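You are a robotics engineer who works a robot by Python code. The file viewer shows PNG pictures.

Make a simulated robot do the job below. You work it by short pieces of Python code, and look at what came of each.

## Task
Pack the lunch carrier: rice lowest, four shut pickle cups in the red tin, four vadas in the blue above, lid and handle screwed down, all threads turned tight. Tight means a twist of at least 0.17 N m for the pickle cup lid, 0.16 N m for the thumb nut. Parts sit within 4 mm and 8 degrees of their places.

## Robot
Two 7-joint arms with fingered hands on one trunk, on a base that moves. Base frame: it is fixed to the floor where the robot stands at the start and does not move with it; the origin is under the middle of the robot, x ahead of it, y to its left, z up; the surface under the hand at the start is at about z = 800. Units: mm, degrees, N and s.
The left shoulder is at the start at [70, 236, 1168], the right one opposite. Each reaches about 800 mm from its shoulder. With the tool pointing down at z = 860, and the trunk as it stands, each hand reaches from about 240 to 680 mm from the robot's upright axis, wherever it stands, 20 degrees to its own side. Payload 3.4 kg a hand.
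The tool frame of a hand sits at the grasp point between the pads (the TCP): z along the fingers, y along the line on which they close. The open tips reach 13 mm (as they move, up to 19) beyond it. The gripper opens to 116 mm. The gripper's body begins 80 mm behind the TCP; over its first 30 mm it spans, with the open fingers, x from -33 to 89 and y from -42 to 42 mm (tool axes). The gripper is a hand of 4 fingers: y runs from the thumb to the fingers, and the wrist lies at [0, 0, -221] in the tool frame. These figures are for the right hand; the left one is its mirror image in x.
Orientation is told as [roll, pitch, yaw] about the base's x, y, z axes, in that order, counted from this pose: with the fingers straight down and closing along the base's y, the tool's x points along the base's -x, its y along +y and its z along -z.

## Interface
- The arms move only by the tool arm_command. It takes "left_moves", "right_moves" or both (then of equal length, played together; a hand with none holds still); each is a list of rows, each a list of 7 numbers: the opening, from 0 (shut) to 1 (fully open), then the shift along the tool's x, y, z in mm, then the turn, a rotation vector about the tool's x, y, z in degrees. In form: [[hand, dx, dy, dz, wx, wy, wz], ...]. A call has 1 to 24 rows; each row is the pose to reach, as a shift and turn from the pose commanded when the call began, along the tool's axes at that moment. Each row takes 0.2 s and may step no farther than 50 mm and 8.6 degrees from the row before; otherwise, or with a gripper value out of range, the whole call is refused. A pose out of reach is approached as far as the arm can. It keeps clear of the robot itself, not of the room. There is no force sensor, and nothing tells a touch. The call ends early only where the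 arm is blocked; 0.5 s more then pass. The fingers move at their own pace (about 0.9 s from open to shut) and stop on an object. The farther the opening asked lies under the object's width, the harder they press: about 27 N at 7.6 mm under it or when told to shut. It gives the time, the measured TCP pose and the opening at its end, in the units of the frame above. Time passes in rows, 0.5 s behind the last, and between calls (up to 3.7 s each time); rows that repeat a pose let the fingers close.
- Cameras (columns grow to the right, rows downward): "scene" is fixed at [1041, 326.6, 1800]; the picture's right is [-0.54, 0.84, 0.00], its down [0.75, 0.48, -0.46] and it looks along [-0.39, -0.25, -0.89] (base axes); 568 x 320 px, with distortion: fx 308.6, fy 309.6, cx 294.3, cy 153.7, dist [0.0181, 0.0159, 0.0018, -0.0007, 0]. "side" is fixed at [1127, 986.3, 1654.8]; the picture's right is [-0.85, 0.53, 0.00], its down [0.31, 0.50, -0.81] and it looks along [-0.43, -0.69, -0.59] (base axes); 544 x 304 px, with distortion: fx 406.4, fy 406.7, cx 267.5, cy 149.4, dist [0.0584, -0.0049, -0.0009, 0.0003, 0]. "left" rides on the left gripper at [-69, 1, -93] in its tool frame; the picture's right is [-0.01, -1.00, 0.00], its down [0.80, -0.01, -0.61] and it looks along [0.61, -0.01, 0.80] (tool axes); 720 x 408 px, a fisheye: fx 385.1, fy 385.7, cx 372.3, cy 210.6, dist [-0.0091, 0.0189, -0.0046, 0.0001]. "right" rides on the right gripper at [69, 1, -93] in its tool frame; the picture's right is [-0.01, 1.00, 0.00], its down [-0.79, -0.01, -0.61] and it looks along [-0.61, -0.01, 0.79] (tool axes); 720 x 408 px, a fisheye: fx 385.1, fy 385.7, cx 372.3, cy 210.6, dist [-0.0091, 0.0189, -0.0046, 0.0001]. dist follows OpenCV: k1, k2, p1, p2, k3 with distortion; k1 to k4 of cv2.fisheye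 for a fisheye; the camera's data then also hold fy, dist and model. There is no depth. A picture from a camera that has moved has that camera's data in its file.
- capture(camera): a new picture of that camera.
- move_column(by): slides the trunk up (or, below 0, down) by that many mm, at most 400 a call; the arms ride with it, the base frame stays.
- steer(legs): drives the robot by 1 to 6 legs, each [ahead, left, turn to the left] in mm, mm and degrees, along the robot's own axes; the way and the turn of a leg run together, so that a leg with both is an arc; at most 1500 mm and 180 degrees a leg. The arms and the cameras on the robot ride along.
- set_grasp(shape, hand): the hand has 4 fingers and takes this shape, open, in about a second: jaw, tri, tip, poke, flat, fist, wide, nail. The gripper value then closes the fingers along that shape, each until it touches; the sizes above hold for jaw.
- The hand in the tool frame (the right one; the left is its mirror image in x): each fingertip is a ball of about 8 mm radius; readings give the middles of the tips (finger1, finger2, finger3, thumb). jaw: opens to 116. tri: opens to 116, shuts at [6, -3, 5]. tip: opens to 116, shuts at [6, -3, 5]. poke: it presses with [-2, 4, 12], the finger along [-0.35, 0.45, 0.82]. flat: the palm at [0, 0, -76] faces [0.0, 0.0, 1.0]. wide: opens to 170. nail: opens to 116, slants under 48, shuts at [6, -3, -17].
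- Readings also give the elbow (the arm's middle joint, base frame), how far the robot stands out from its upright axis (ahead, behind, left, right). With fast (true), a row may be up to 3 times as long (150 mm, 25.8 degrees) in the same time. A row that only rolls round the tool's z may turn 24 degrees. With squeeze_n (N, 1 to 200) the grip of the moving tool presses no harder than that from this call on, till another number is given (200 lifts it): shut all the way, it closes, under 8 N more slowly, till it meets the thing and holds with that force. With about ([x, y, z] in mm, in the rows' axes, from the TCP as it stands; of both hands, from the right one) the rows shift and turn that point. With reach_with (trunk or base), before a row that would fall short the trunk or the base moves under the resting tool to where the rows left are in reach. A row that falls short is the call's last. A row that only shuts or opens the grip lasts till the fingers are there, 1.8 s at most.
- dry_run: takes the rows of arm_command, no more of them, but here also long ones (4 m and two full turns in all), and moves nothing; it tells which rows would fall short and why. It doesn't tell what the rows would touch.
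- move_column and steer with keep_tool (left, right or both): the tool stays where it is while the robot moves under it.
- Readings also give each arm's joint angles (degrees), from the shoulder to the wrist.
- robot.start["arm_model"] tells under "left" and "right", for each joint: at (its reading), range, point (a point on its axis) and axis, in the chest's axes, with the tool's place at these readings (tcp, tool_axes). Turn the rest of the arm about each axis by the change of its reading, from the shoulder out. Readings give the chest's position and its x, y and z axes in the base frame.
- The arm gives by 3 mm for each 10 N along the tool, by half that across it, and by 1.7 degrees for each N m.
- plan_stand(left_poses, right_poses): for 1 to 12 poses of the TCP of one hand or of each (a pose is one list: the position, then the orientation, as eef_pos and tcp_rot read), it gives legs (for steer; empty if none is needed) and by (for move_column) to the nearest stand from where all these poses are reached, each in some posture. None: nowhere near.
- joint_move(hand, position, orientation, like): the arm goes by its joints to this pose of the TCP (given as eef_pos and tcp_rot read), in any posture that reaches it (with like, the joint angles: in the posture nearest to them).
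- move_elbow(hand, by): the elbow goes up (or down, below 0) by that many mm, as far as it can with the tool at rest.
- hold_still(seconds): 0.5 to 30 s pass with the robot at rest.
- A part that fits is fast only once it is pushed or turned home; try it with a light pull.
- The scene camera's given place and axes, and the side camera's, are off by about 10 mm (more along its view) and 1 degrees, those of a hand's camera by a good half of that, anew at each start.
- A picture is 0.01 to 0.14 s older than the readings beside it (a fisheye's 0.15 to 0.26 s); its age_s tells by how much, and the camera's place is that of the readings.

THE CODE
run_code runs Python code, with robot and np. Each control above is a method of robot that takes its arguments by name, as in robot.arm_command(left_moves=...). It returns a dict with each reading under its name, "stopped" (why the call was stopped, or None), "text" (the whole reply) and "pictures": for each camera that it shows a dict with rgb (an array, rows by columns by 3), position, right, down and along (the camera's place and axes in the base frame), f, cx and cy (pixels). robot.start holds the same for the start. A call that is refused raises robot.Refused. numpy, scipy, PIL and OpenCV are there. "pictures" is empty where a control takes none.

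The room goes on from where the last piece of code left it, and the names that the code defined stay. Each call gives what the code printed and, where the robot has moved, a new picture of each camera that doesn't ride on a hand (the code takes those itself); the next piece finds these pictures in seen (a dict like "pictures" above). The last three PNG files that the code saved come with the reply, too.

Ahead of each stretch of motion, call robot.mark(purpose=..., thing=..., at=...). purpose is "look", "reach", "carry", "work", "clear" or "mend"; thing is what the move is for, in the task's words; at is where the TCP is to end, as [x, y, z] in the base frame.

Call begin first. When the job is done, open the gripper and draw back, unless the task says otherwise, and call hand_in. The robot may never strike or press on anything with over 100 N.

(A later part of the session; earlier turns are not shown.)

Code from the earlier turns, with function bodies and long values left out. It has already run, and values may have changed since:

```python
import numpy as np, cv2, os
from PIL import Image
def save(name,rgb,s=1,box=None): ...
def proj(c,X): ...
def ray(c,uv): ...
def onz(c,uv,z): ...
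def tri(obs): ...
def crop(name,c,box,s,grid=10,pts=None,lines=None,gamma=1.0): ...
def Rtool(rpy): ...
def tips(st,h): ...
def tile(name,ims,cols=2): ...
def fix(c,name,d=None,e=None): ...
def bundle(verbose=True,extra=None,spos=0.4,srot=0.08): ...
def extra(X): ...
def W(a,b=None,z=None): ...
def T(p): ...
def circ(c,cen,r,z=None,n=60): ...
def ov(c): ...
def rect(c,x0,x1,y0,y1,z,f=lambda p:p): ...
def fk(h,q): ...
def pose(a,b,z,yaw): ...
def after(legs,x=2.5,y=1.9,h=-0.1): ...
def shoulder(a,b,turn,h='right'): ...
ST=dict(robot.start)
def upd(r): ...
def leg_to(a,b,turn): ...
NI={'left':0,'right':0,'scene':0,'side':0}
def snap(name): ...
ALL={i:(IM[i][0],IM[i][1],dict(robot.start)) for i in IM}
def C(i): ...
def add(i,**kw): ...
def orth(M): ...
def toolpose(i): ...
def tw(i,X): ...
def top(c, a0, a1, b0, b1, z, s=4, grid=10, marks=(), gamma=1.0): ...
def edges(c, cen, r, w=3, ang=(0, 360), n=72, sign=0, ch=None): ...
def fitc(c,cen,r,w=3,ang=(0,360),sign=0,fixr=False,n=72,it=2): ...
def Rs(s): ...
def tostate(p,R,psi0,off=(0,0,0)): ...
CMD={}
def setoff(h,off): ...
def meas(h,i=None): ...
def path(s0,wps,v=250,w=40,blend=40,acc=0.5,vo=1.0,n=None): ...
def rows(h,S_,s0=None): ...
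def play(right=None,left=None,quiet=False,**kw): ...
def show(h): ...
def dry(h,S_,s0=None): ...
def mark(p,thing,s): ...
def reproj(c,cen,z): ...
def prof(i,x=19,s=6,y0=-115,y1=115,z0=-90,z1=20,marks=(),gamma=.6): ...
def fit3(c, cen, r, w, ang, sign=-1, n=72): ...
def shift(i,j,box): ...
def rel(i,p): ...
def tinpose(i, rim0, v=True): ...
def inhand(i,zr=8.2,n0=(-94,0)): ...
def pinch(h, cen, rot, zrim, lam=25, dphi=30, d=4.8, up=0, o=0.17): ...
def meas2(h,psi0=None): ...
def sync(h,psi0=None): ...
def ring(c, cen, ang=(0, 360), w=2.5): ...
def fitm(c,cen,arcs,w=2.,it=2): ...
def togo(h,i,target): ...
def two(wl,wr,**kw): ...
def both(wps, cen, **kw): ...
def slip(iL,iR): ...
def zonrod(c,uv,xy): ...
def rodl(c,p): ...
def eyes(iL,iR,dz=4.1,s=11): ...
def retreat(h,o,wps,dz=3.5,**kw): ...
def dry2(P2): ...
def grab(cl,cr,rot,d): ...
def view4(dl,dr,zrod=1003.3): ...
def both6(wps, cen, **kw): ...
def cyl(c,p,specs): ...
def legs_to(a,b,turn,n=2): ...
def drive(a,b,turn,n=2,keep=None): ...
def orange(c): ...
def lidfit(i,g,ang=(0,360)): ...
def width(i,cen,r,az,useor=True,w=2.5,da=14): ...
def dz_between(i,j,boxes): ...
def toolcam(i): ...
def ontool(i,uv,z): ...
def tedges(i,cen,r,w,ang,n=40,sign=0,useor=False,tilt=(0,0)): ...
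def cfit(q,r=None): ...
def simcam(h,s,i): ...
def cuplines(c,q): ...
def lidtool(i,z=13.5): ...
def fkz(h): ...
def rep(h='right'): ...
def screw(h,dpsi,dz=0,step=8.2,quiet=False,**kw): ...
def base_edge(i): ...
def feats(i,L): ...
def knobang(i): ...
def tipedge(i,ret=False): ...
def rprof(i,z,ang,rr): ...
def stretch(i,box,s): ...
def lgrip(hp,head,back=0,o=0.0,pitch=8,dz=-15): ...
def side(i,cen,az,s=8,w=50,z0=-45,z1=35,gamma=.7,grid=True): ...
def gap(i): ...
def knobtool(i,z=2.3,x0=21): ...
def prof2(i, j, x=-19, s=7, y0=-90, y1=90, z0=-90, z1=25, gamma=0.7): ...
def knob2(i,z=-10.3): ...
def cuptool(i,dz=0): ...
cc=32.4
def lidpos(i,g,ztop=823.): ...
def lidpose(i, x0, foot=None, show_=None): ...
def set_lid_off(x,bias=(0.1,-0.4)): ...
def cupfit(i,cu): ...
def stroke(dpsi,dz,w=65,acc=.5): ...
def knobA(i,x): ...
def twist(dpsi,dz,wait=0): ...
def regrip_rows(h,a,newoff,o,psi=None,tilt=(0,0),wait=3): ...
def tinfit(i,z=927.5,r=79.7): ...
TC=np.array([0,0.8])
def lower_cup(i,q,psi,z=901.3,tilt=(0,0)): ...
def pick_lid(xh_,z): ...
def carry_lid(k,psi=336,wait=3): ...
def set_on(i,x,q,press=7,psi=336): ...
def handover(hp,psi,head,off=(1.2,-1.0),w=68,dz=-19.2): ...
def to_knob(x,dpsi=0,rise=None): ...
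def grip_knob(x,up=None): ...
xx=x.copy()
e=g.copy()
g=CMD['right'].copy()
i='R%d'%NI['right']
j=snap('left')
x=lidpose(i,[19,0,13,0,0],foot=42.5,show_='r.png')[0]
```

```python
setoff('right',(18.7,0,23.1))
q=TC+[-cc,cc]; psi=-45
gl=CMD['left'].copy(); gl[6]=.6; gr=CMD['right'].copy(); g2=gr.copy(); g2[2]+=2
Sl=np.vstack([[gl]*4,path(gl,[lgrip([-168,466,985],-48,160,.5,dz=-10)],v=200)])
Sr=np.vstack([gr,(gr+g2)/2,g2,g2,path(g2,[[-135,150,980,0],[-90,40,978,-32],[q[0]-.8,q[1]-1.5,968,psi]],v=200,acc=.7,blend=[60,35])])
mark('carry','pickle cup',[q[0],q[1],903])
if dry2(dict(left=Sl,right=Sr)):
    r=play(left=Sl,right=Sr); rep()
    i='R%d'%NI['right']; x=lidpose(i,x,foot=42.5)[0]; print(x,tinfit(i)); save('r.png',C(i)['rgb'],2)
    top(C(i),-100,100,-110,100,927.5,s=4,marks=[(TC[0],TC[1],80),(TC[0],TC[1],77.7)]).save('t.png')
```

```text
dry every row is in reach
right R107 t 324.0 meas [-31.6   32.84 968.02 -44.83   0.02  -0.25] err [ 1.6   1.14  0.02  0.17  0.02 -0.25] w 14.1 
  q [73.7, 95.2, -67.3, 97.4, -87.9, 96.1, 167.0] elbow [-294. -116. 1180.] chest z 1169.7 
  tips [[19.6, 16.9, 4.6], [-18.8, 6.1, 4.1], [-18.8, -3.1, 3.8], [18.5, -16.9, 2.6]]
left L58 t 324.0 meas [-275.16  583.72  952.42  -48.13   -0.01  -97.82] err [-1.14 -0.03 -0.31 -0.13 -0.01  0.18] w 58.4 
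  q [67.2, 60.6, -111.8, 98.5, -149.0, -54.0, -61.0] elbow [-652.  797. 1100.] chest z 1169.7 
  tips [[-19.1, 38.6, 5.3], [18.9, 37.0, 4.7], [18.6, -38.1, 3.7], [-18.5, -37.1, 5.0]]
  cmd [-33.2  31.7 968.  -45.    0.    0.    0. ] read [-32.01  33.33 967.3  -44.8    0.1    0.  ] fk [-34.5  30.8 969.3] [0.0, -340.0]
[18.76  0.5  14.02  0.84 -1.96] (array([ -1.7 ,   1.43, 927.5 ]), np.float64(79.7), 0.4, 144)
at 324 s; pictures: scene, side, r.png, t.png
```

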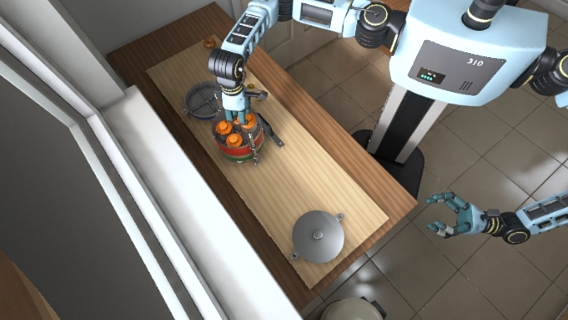

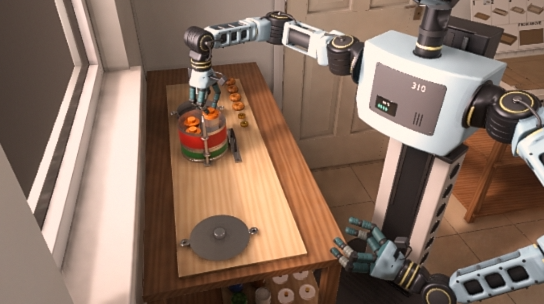

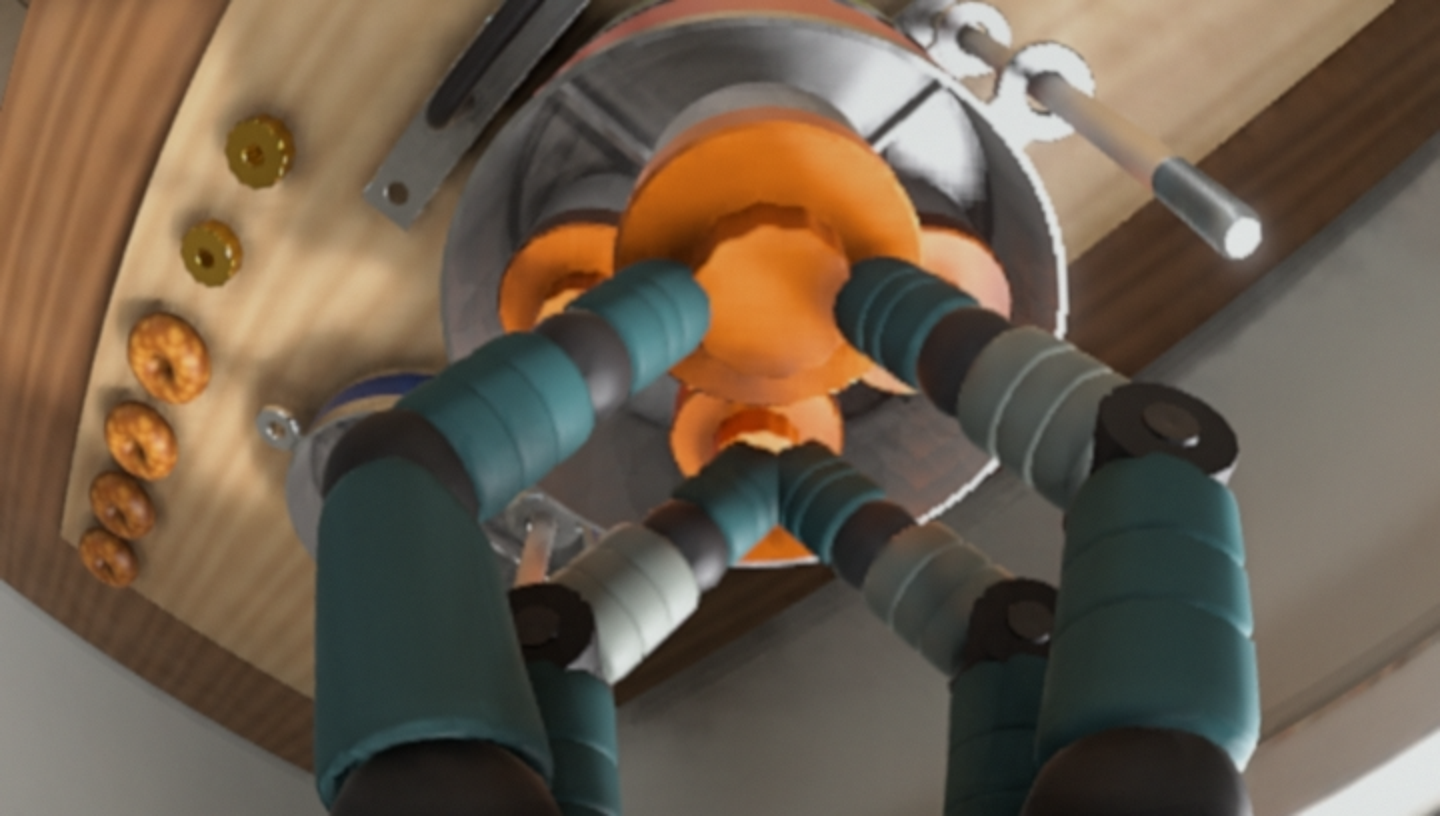

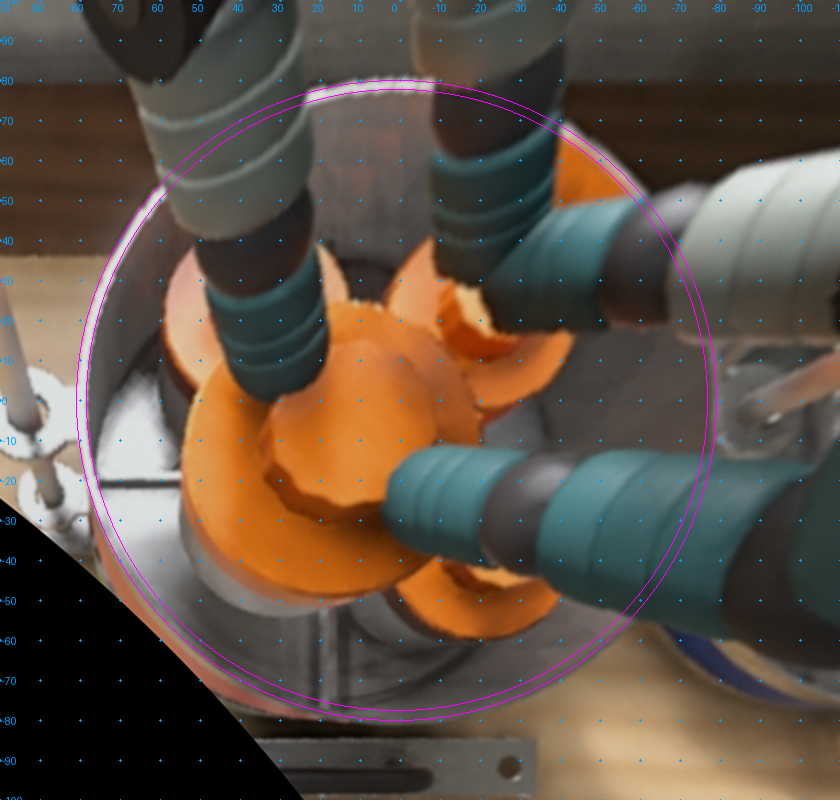

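```python
import inspect
mark('carry','pickle cup',[TC[0]-cc,TC[1]+cc,902.2])
i=lower_cup('R107',TC+[-cc,cc],-45,z=902.2)
Image.fromarray(ALL[i][1]['rgb']).resize((1440,816)).save('a.png')
```

```text
[-34.    32.06 902.18 -45.     0.     0.     0.  ]
right R108 t 325.4 meas [-33.71  33.27 904.4  -44.73   0.14  -0.11] err [ 0.29  1.21  2.22  0.27  0.14 -0.11] w 14.2 
  q [67.4, 95.9, -73.0, 98.5, -88.7, 84.2, 167.3] elbow [-291. -117. 1177.] chest z 1169.8 
  tips [[19.6, 16.9, 4.6], [-18.8, 6.1, 4.1], [-18.8, -3.1, 3.8], [18.4, -17.2, 3.8]]
  cmd [-34.    32.06 902.18 -45.     0.     0.     0.  ] read [-34.01  33.61 902.1  -44.8    0.1    0.  ] fk [-37.1  31.2 903.6] [0.0, -340.0]
at 325 s; pictures: scene, side, a.png
```

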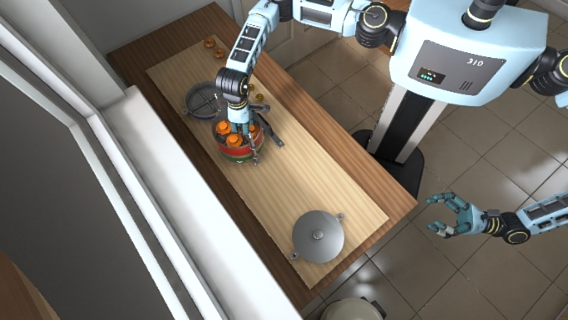

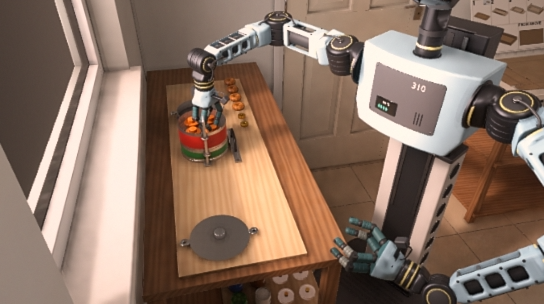

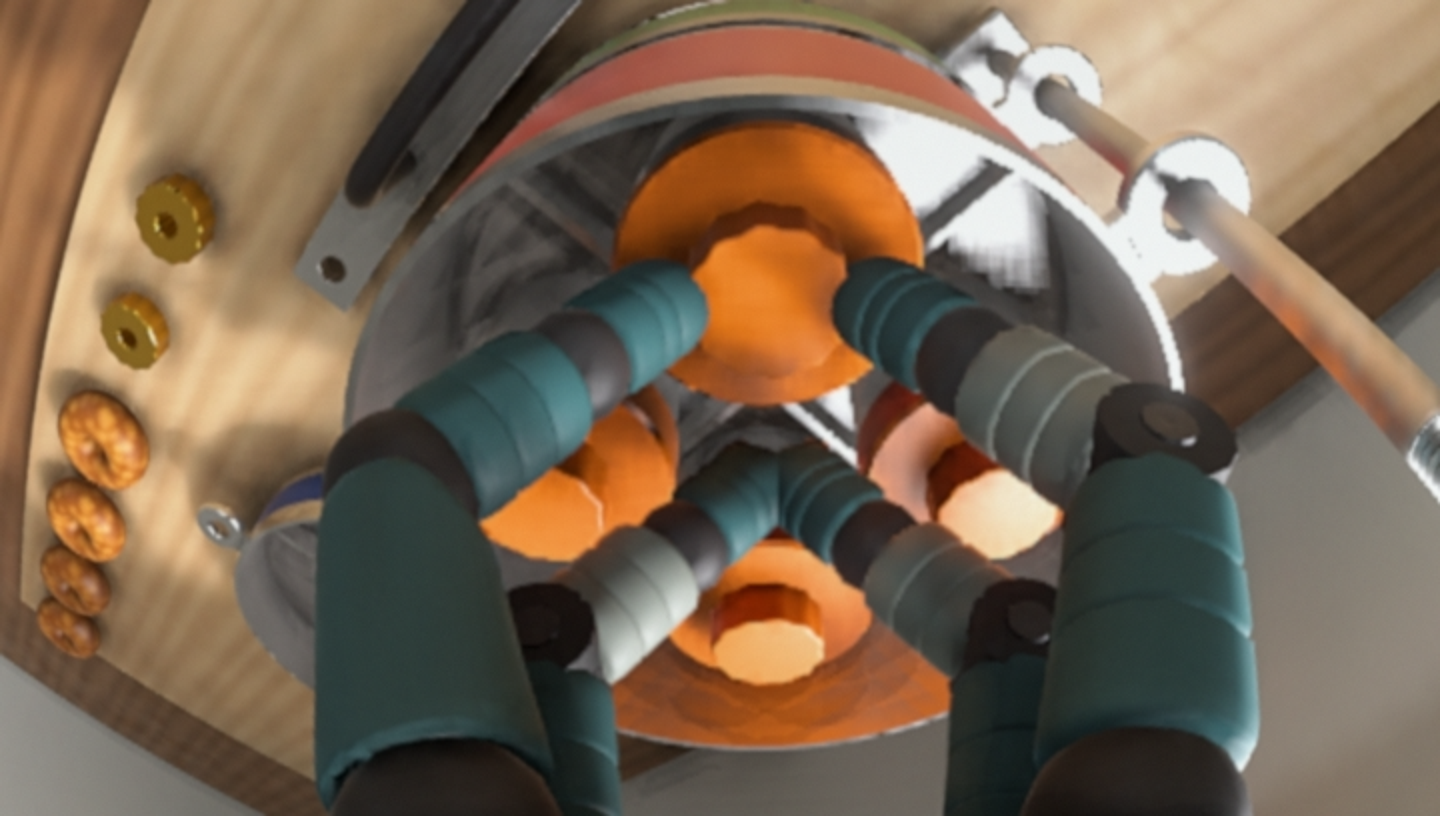

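```python
print(lidpose('R108',[18.8,.5,14,0,0]), tinfit('R108'))
c=C('R108')
top(c,-100,100,-100,100,911,4,10,marks=[(sa*cc+TC[0],sb*cc+TC[1],25.7) for sa in(1,-1) for sb in(1,-1)]).save('a.png')
for k in range(98,109):
    try:
        i='R%d'%k; st=ALL[i][2]; print(i,st['clock'],meas('right',i)[0].round(1),st['right_width'])
    except Exception as e: print(k,e)
```

```text
(array([16.51,  0.48, 17.29, -0.59, -5.23]), 0.27) (array([ -1.1 ,   1.23, 927.5 ]), np.float64(79.7), 0.25, 145)
R98 293.0 [-162.3  469.4  832.1   32.    -0.2    0. ] 29.2
R99 298.5 [-166.1  470.1  960.7  121.7    0.3   -0.1] 29.0
R100 301.7 [-163.4  467.7  960.5   36.3    0.2   -0.2] 27.2
R101 304.3 [-168.5  464.6  959.    50.1    0.1    0.1] 61.3
R102 308.8 [-168.8  463.7  960.2   39.4    0.     0.2] 29.7
R103 309.9 [-169.9  464.4  960.9   30.9   -0.1   -0. ] 29.7
R104 312.8 [-167.1  465.5  975.2   30.9   -0.     0. ] 34.2
R105 315.6 [-168.9  464.7  974.    30.9   -0.1    0.1] 13.4
R106 317.6 [-168.9  464.5  974.    30.9   -0.2    0.1] 14.2
R107 324.0 [-31.6  32.8 968.  -44.8   0.   -0.3] 14.1
R108 325.4 [-33.7  33.3 904.4 -44.7   0.1  -0.1] 14.2
at 325 s; pictures: a.png
```

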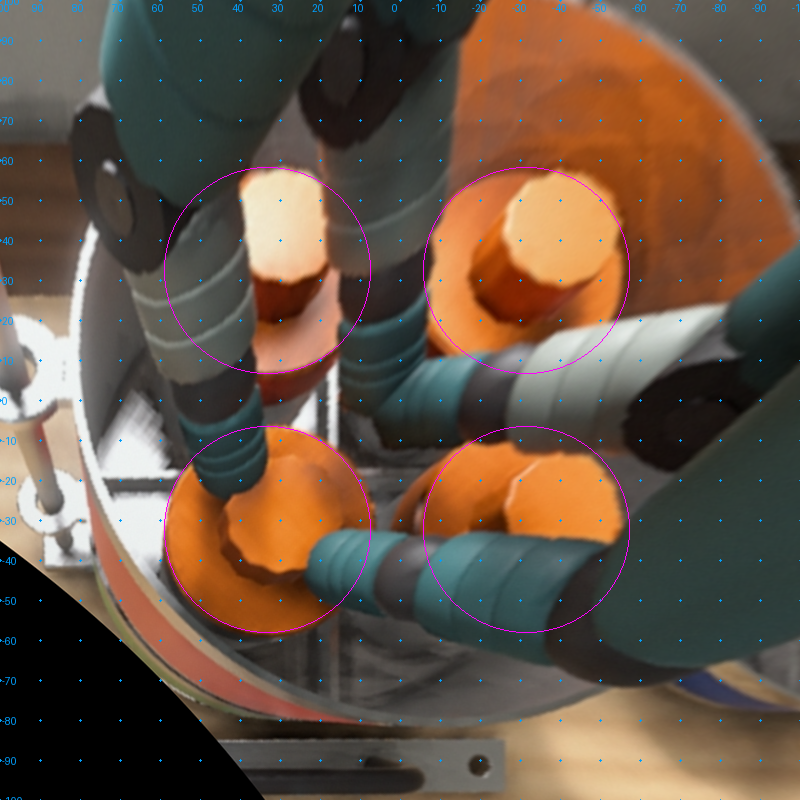

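```python
setoff('right',(19,0,10)); g=CMD['right'].copy(); print(g)
r1=g.copy(); r1[6]=.18; r1[2]+=1.5; r2=r1.copy(); r2[2]=g[2]+3.3
e=[g[0]-3,g[1]-5,1032,-15,0,0,.18]
S_=np.vstack([[r1,r2,r2],path(r2,[[g[0],g[1],975,-45],e],v=160,w=40,blend=25,acc=.5)])
print(S_.round(1))
mark('clear','pickle cup',e)
if dry2(dict(right=S_)):
    play(right=S_); rep()
    i='R%d'%NI['right']; c=C(i)
    top(c,-100,100,-100,100,911,4,10,marks=[(sa*cc+TC[0],sb*cc+TC[1],25.7) for sa in(1,-1) for sb in(1,-1)]).save('a.png')
    Image.fromarray(c['rgb']).resize((1440,816)).save('b.png')
```

```text
[-34.21  32.27 915.28 -45.     0.     0.     0.  ]
[[ -34.2   32.3  916.8  -45.     0.     0.     0.2]
 [ -34.2   32.3  918.6  -45.     0.     0.     0.2]
 [ -34.2   32.3  918.6  -45.     0.     0.     0.2]
 [ -34.2   32.3  924.4  -45.     0.     0.     0.2]
 [ -34.2   32.3  941.7  -45.     0.     0.     0.2]
 [ -34.4   31.9  969.8  -42.9    0.     0.     0.2]
 [ -35.2   30.7  992.7  -35.4    0.     0.     0.2]
 [ -35.9   29.4 1007.7  -27.8    0.     0.     0.2]
 [ -36.6   28.2 1021.   -20.8    0.     0.     0.2]
 [ -37.1   27.5 1029.3  -16.4    0.     0.     0.2]
 [ -37.2   27.3 1032.   -15.     0.     0.     0.2]]
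dry every row is in reach
right R109 t 328.2 meas [ -36.16   29.99 1032.89  -14.84   -0.13    0.01] err [ 1.05  2.72  0.89  0.16 -0.13  0.01] w 31.6 
  q [74.7, 92.6, -58.9, 95.5, -87.6, 105.4, 137.9] elbow [-281. -111. 1181.] chest z 1169.7 
  tips [[18.4, 23.5, 4.4], [-18.4, 23.4, 3.4], [-18.6, -22.5, 5.1], [18.8, -22.6, 3.9]]
  cmd [ -37.21   27.27 1032.    -15.      0.      0.      0.18] read [ -36.72   29.28 1031.6   -14.7    -0.2    -0.  ] fk [ -40.7   28.2 1032.5] [30.0, -310.0]
at 328 s; pictures: scene, side, a.png, b.png
```

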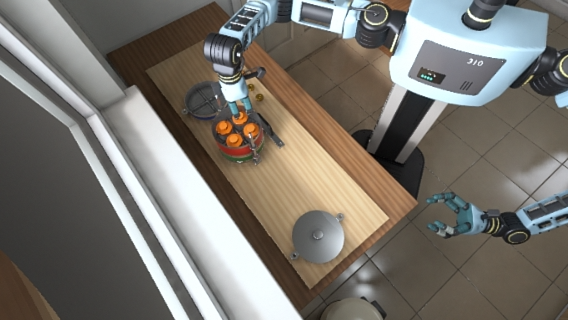

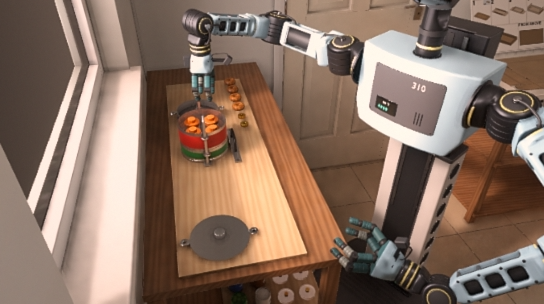

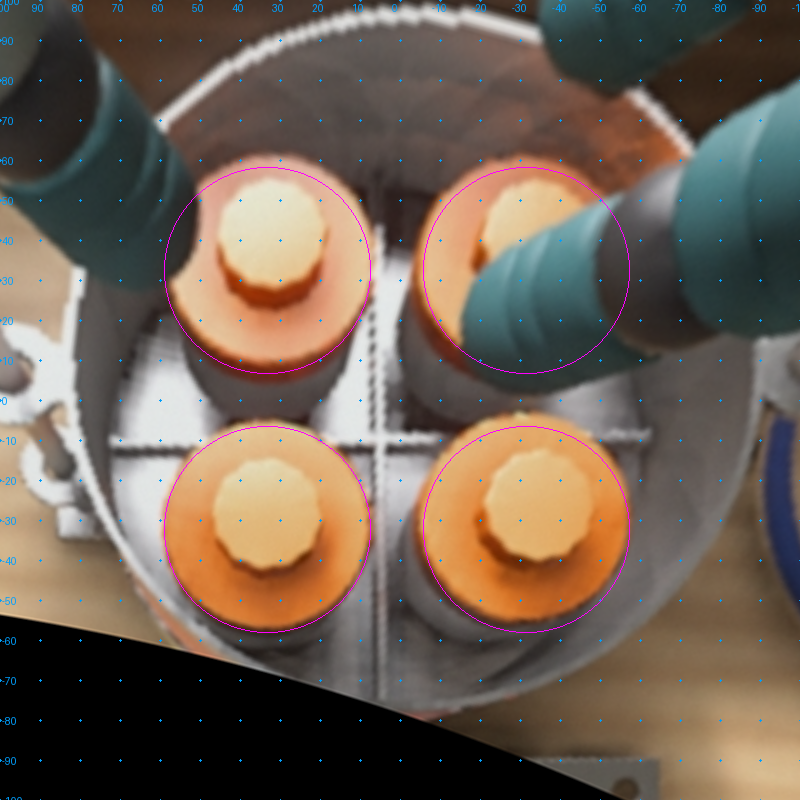

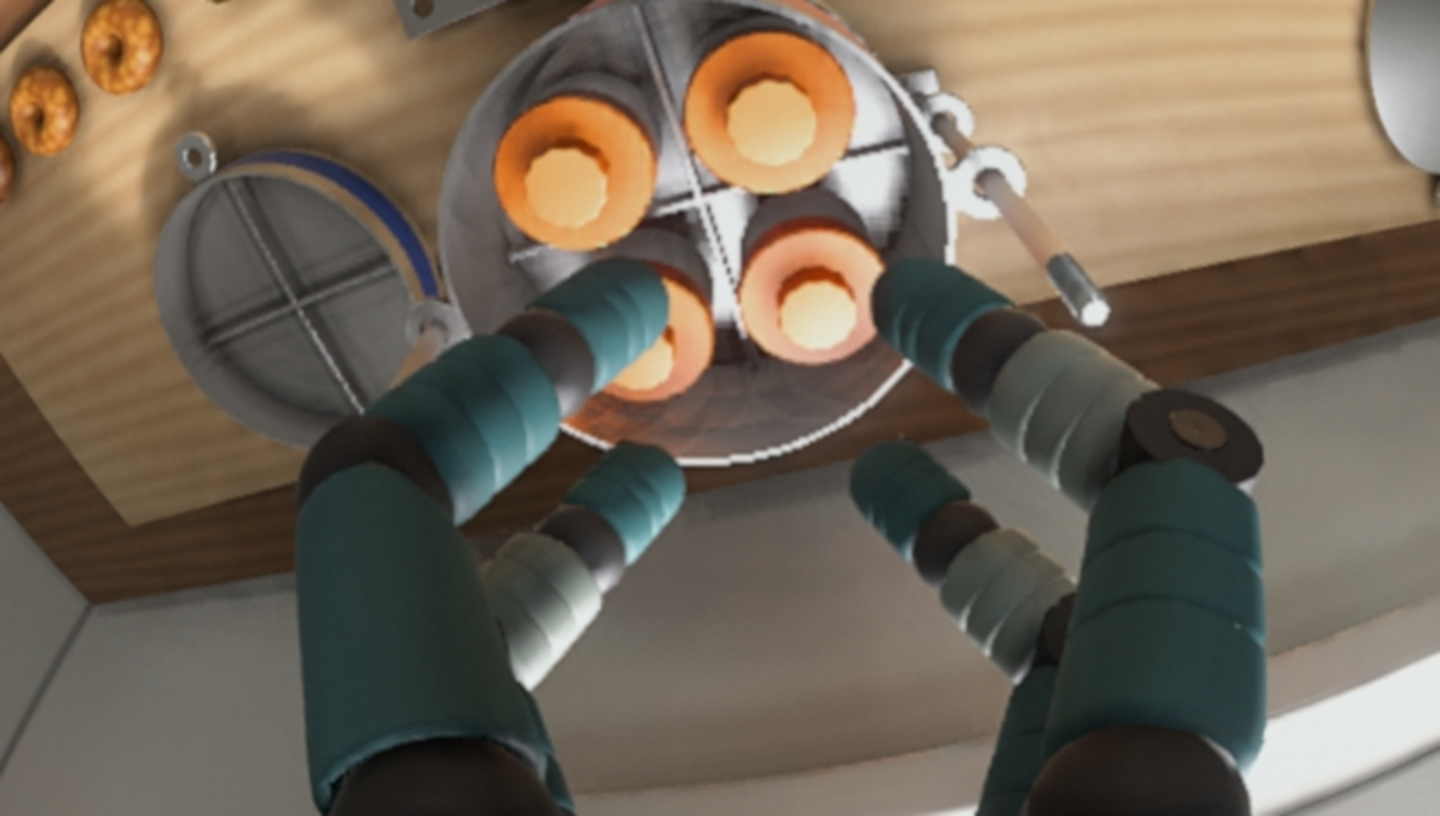

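```python
setoff('right',(0,0,5)); print(CMD['right'])
mark('reach','blue tin',[-19,-215,1037])
drive(-611,50,29.5,n=1)
i=snap('right'); Image.fromarray(C(i)['rgb']).resize((1440,816)).save('b.png'); print(i,meas('right',i))
```

```text
[ -18.86   22.36 1037.    -15.      0.      0.      0.18]
[[-117.7, -207.9, 0.1]] None now at [-606.23   49.42] 29.8 [493.0, 263.0, 532.0, 584.0] 330.6
{'right': array([ -16.3 , -210.54, 1036.72,  -14.65,   -0.09,    0.03,    0.18]), 'left': array([-274.14,  348.44,  952.03,  -47.75,    0.18,  -97.86,    0.5 ])}
R111 (array([ -15.41, -211.03, 1037.44,  -14.61,   -0.18,    0.05]), 'R111')
at 331 s; pictures: scene, side, b.png
```

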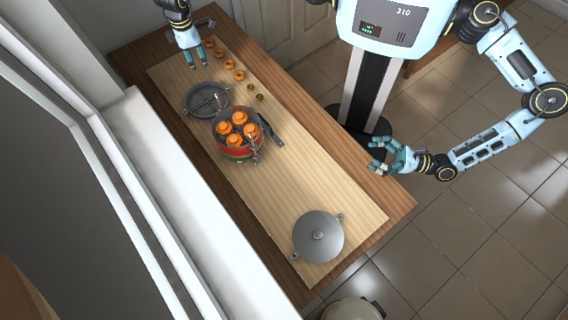

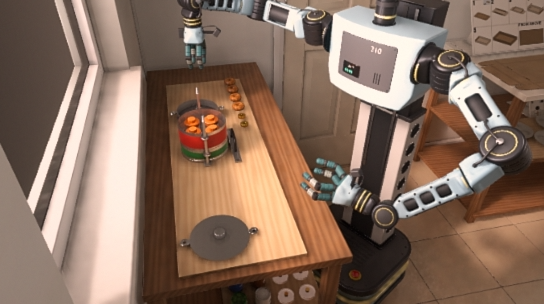

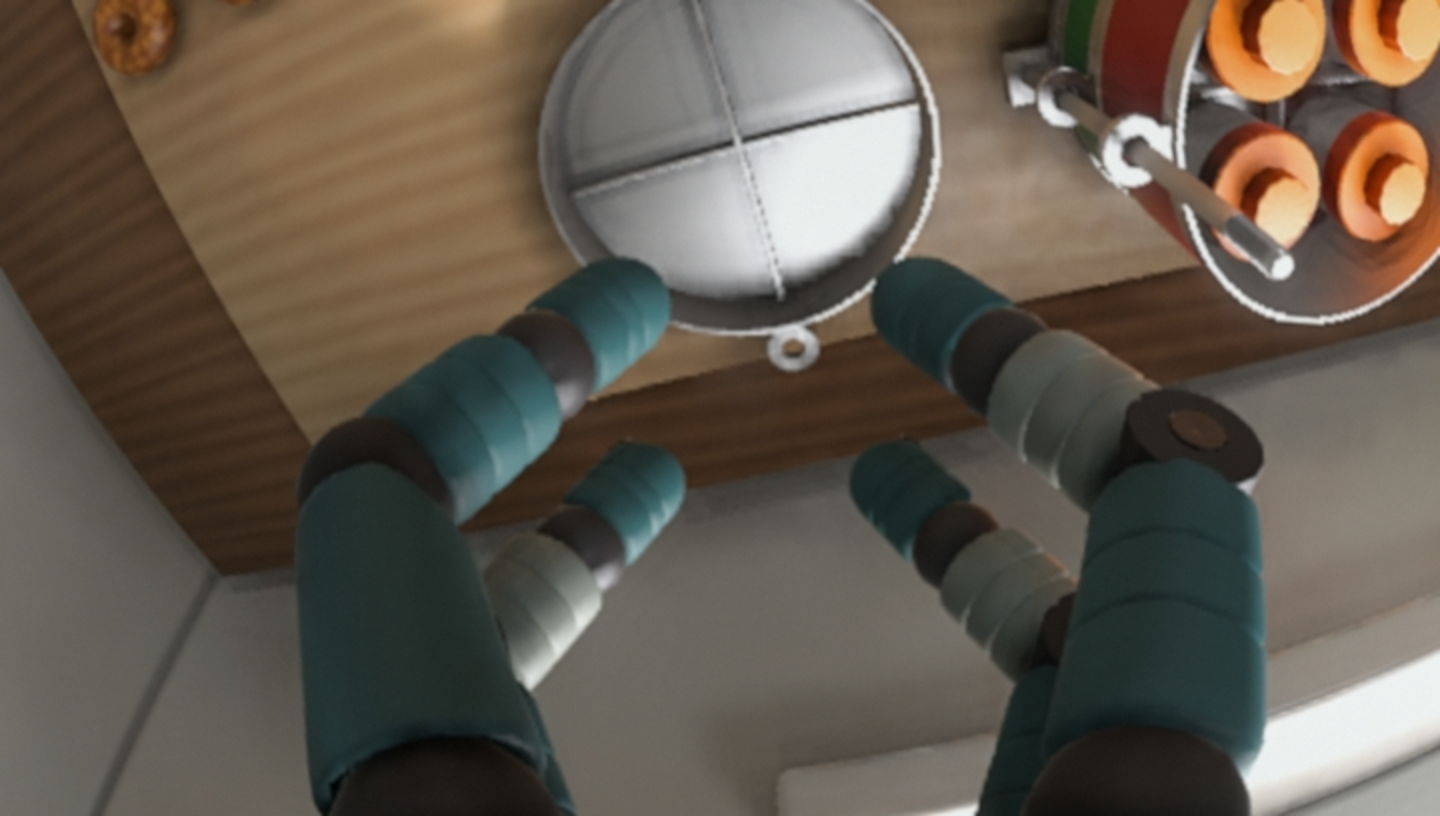

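```python
c=C('R111')
print(fitc(c,(3.2,-220.9,846.6),79.7,4,(0,360),fixr=True,n=180,it=3))
print(fitc(C('R109'),(3.2,-220.9,846.6),79.7,4,(0,360),fixr=True,n=180,it=3))
top(c,-110,115,-335,-110,846.6,4,10,marks=[(3.2,-220.9,79.7)]).save('a.png')
top(C('R109'),-110,115,-335,-110,846.6,4,10,marks=[(3.2,-220.9,79.7)]).save('b.png')
```

```text
(array([   2.01, -221.7 ,  846.6 ]), np.float64(79.7), 0.51, 134)
(array([   5.68, -224.51,  846.6 ]), np.float64(79.7), 0.39, 130)
at 331 s; pictures: a.png, b.png
```

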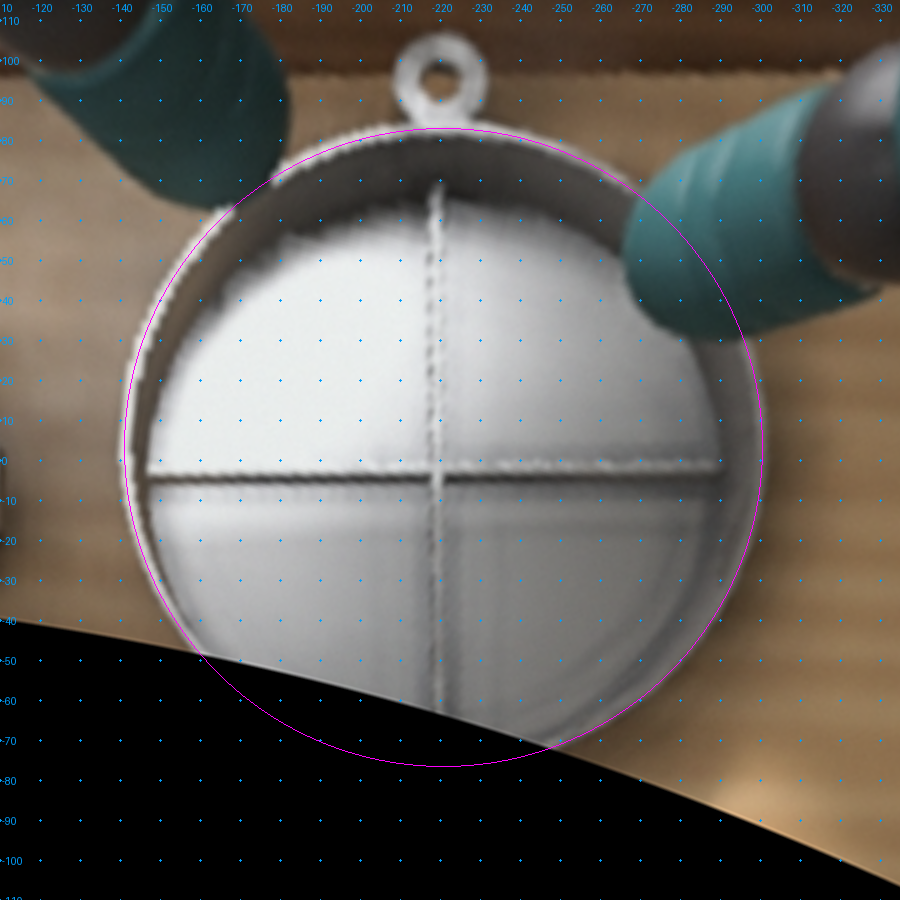

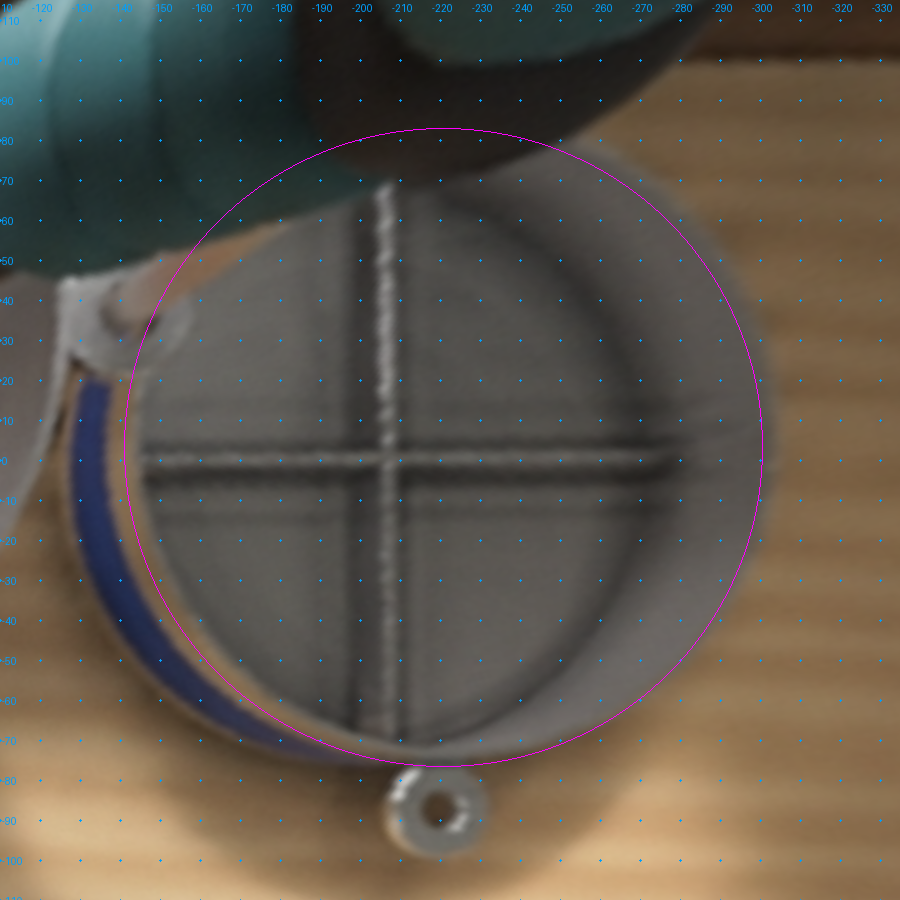

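```python
e=[2.3,-221.5,858,90,0,0,.18]
S_=path(CMD['right'],[[2.3,-221.5,885,90,0,0],e],v=160,w=62,blend=15,acc=.5)
mark('reach','blue tin',[2.3,-221.5,830])
if dry2(dict(right=S_)):
    play(right=S_,fast=True); rep()
    i='R%d'%NI['right']; c=C(i)
    print(fitc(c,(2.3,-221.5,846.6),79.7,4,(0,360),fixr=True,n=180,it=3))
    top(c,-110,115,-335,-110,846.6,4,10,marks=[(2.3,-221.5,79.7)]).save('a.png')
    Image.fromarray(c['rgb']).resize((1440,816)).save('b.png')
```

```text
dry every row is in reach
right R112 t 333.7 meas [   2.76 -222.93  856.33   89.76   -0.16   -0.11] err [ 0.46 -1.43 -1.67 -0.24 -0.16 -0.11] w 31.6 
  q [56.3, 90.3, -71.4, 89.8, -89.6, 75.0, 29.6] elbow [-268. -341. 1163.] chest z 1169.7 
  tips [[18.4, 23.5, 4.4], [-18.4, 23.4, 3.4], [-18.6, -22.5, 5.1], [18.8, -22.6, 3.9]]
  cmd [   2.3  -221.5   858.     90.      0.      0.      0.18] read [   1.03 -222.27  856.5    89.8    -0.3    -0.1 ] fk [  -1.4 -223.9  857.7] [140.0, -200.0]
(array([   0.88, -221.14,  846.6 ]), np.float64(79.7), 0.34, 121)
at 334 s; pictures: scene, side, a.png, b.png
```

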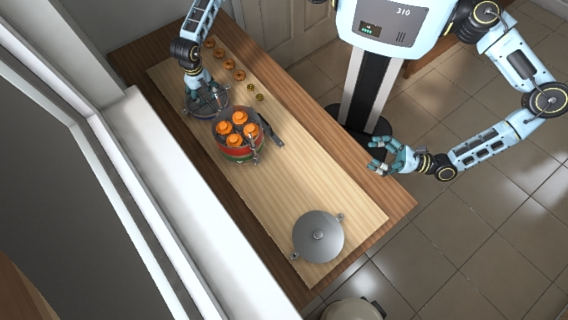

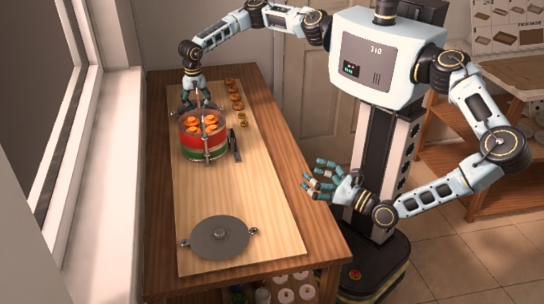

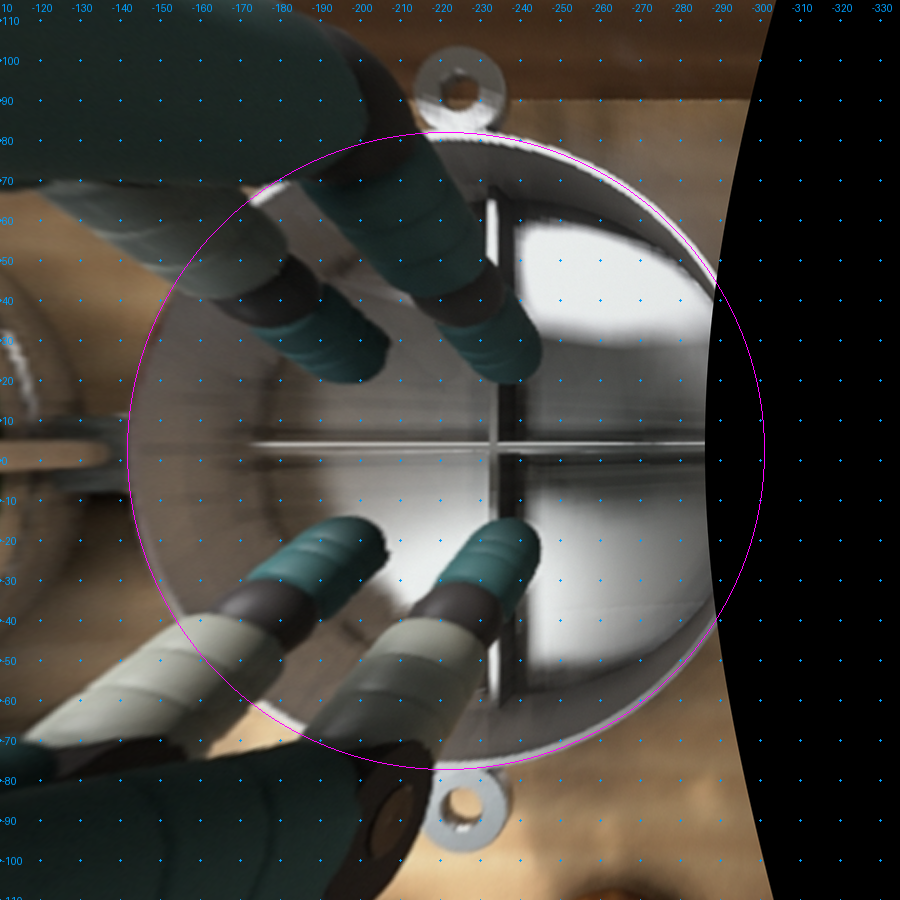

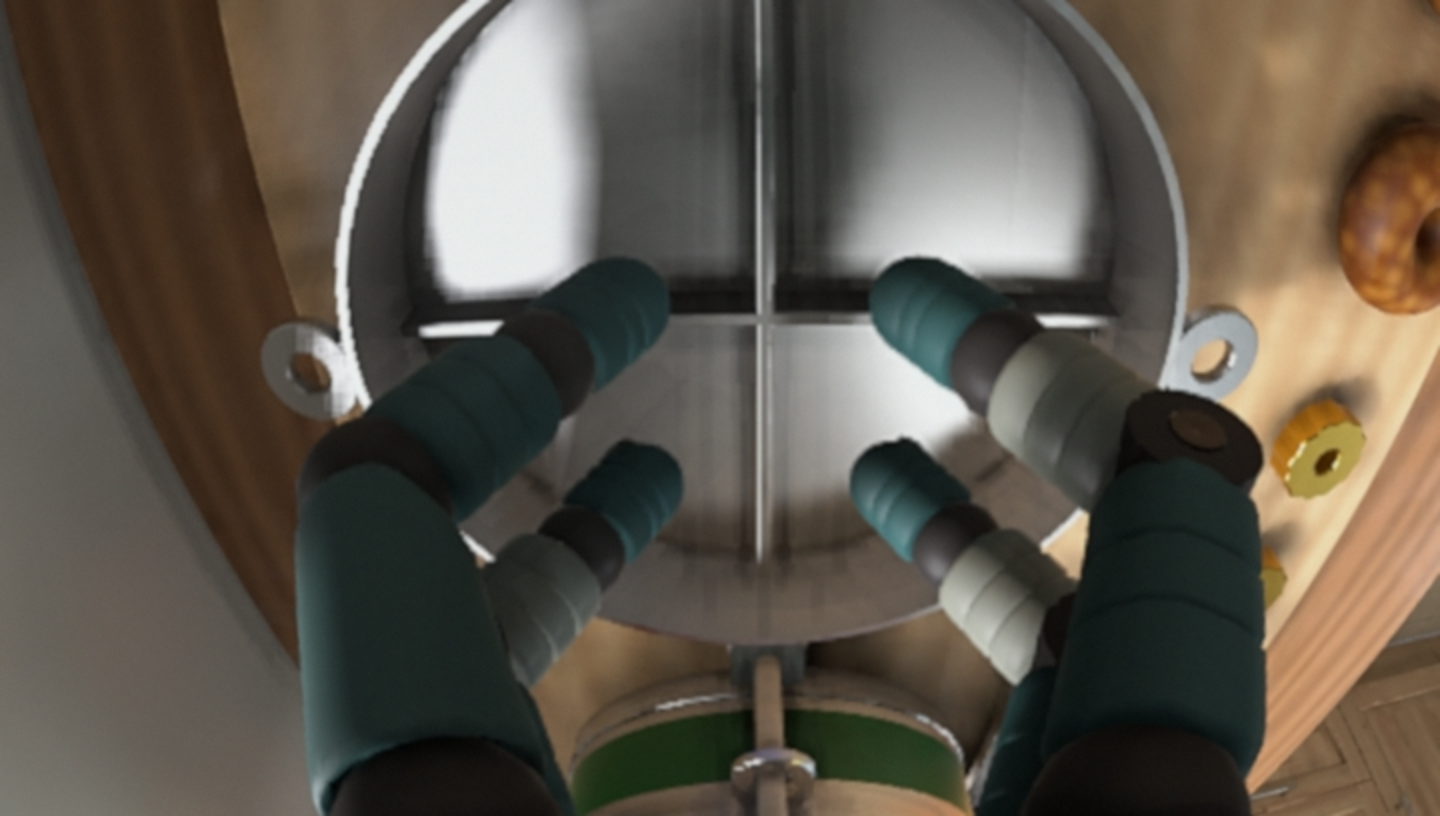

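```python
c=C('R112'); print(T(c['position']))
crop('a.png',c,(180,120,300,220),11,grid=10,gamma=.6)
crop('b.png',c,(480,120,640,220),9,grid=10,gamma=.6)
crop('c.png',c,(320,110,440,210),11,grid=10,gamma=.6)
```

```text
[   6.98 -298.44  959.54]
at 334 s; pictures: a.png, b.png, c.png
```

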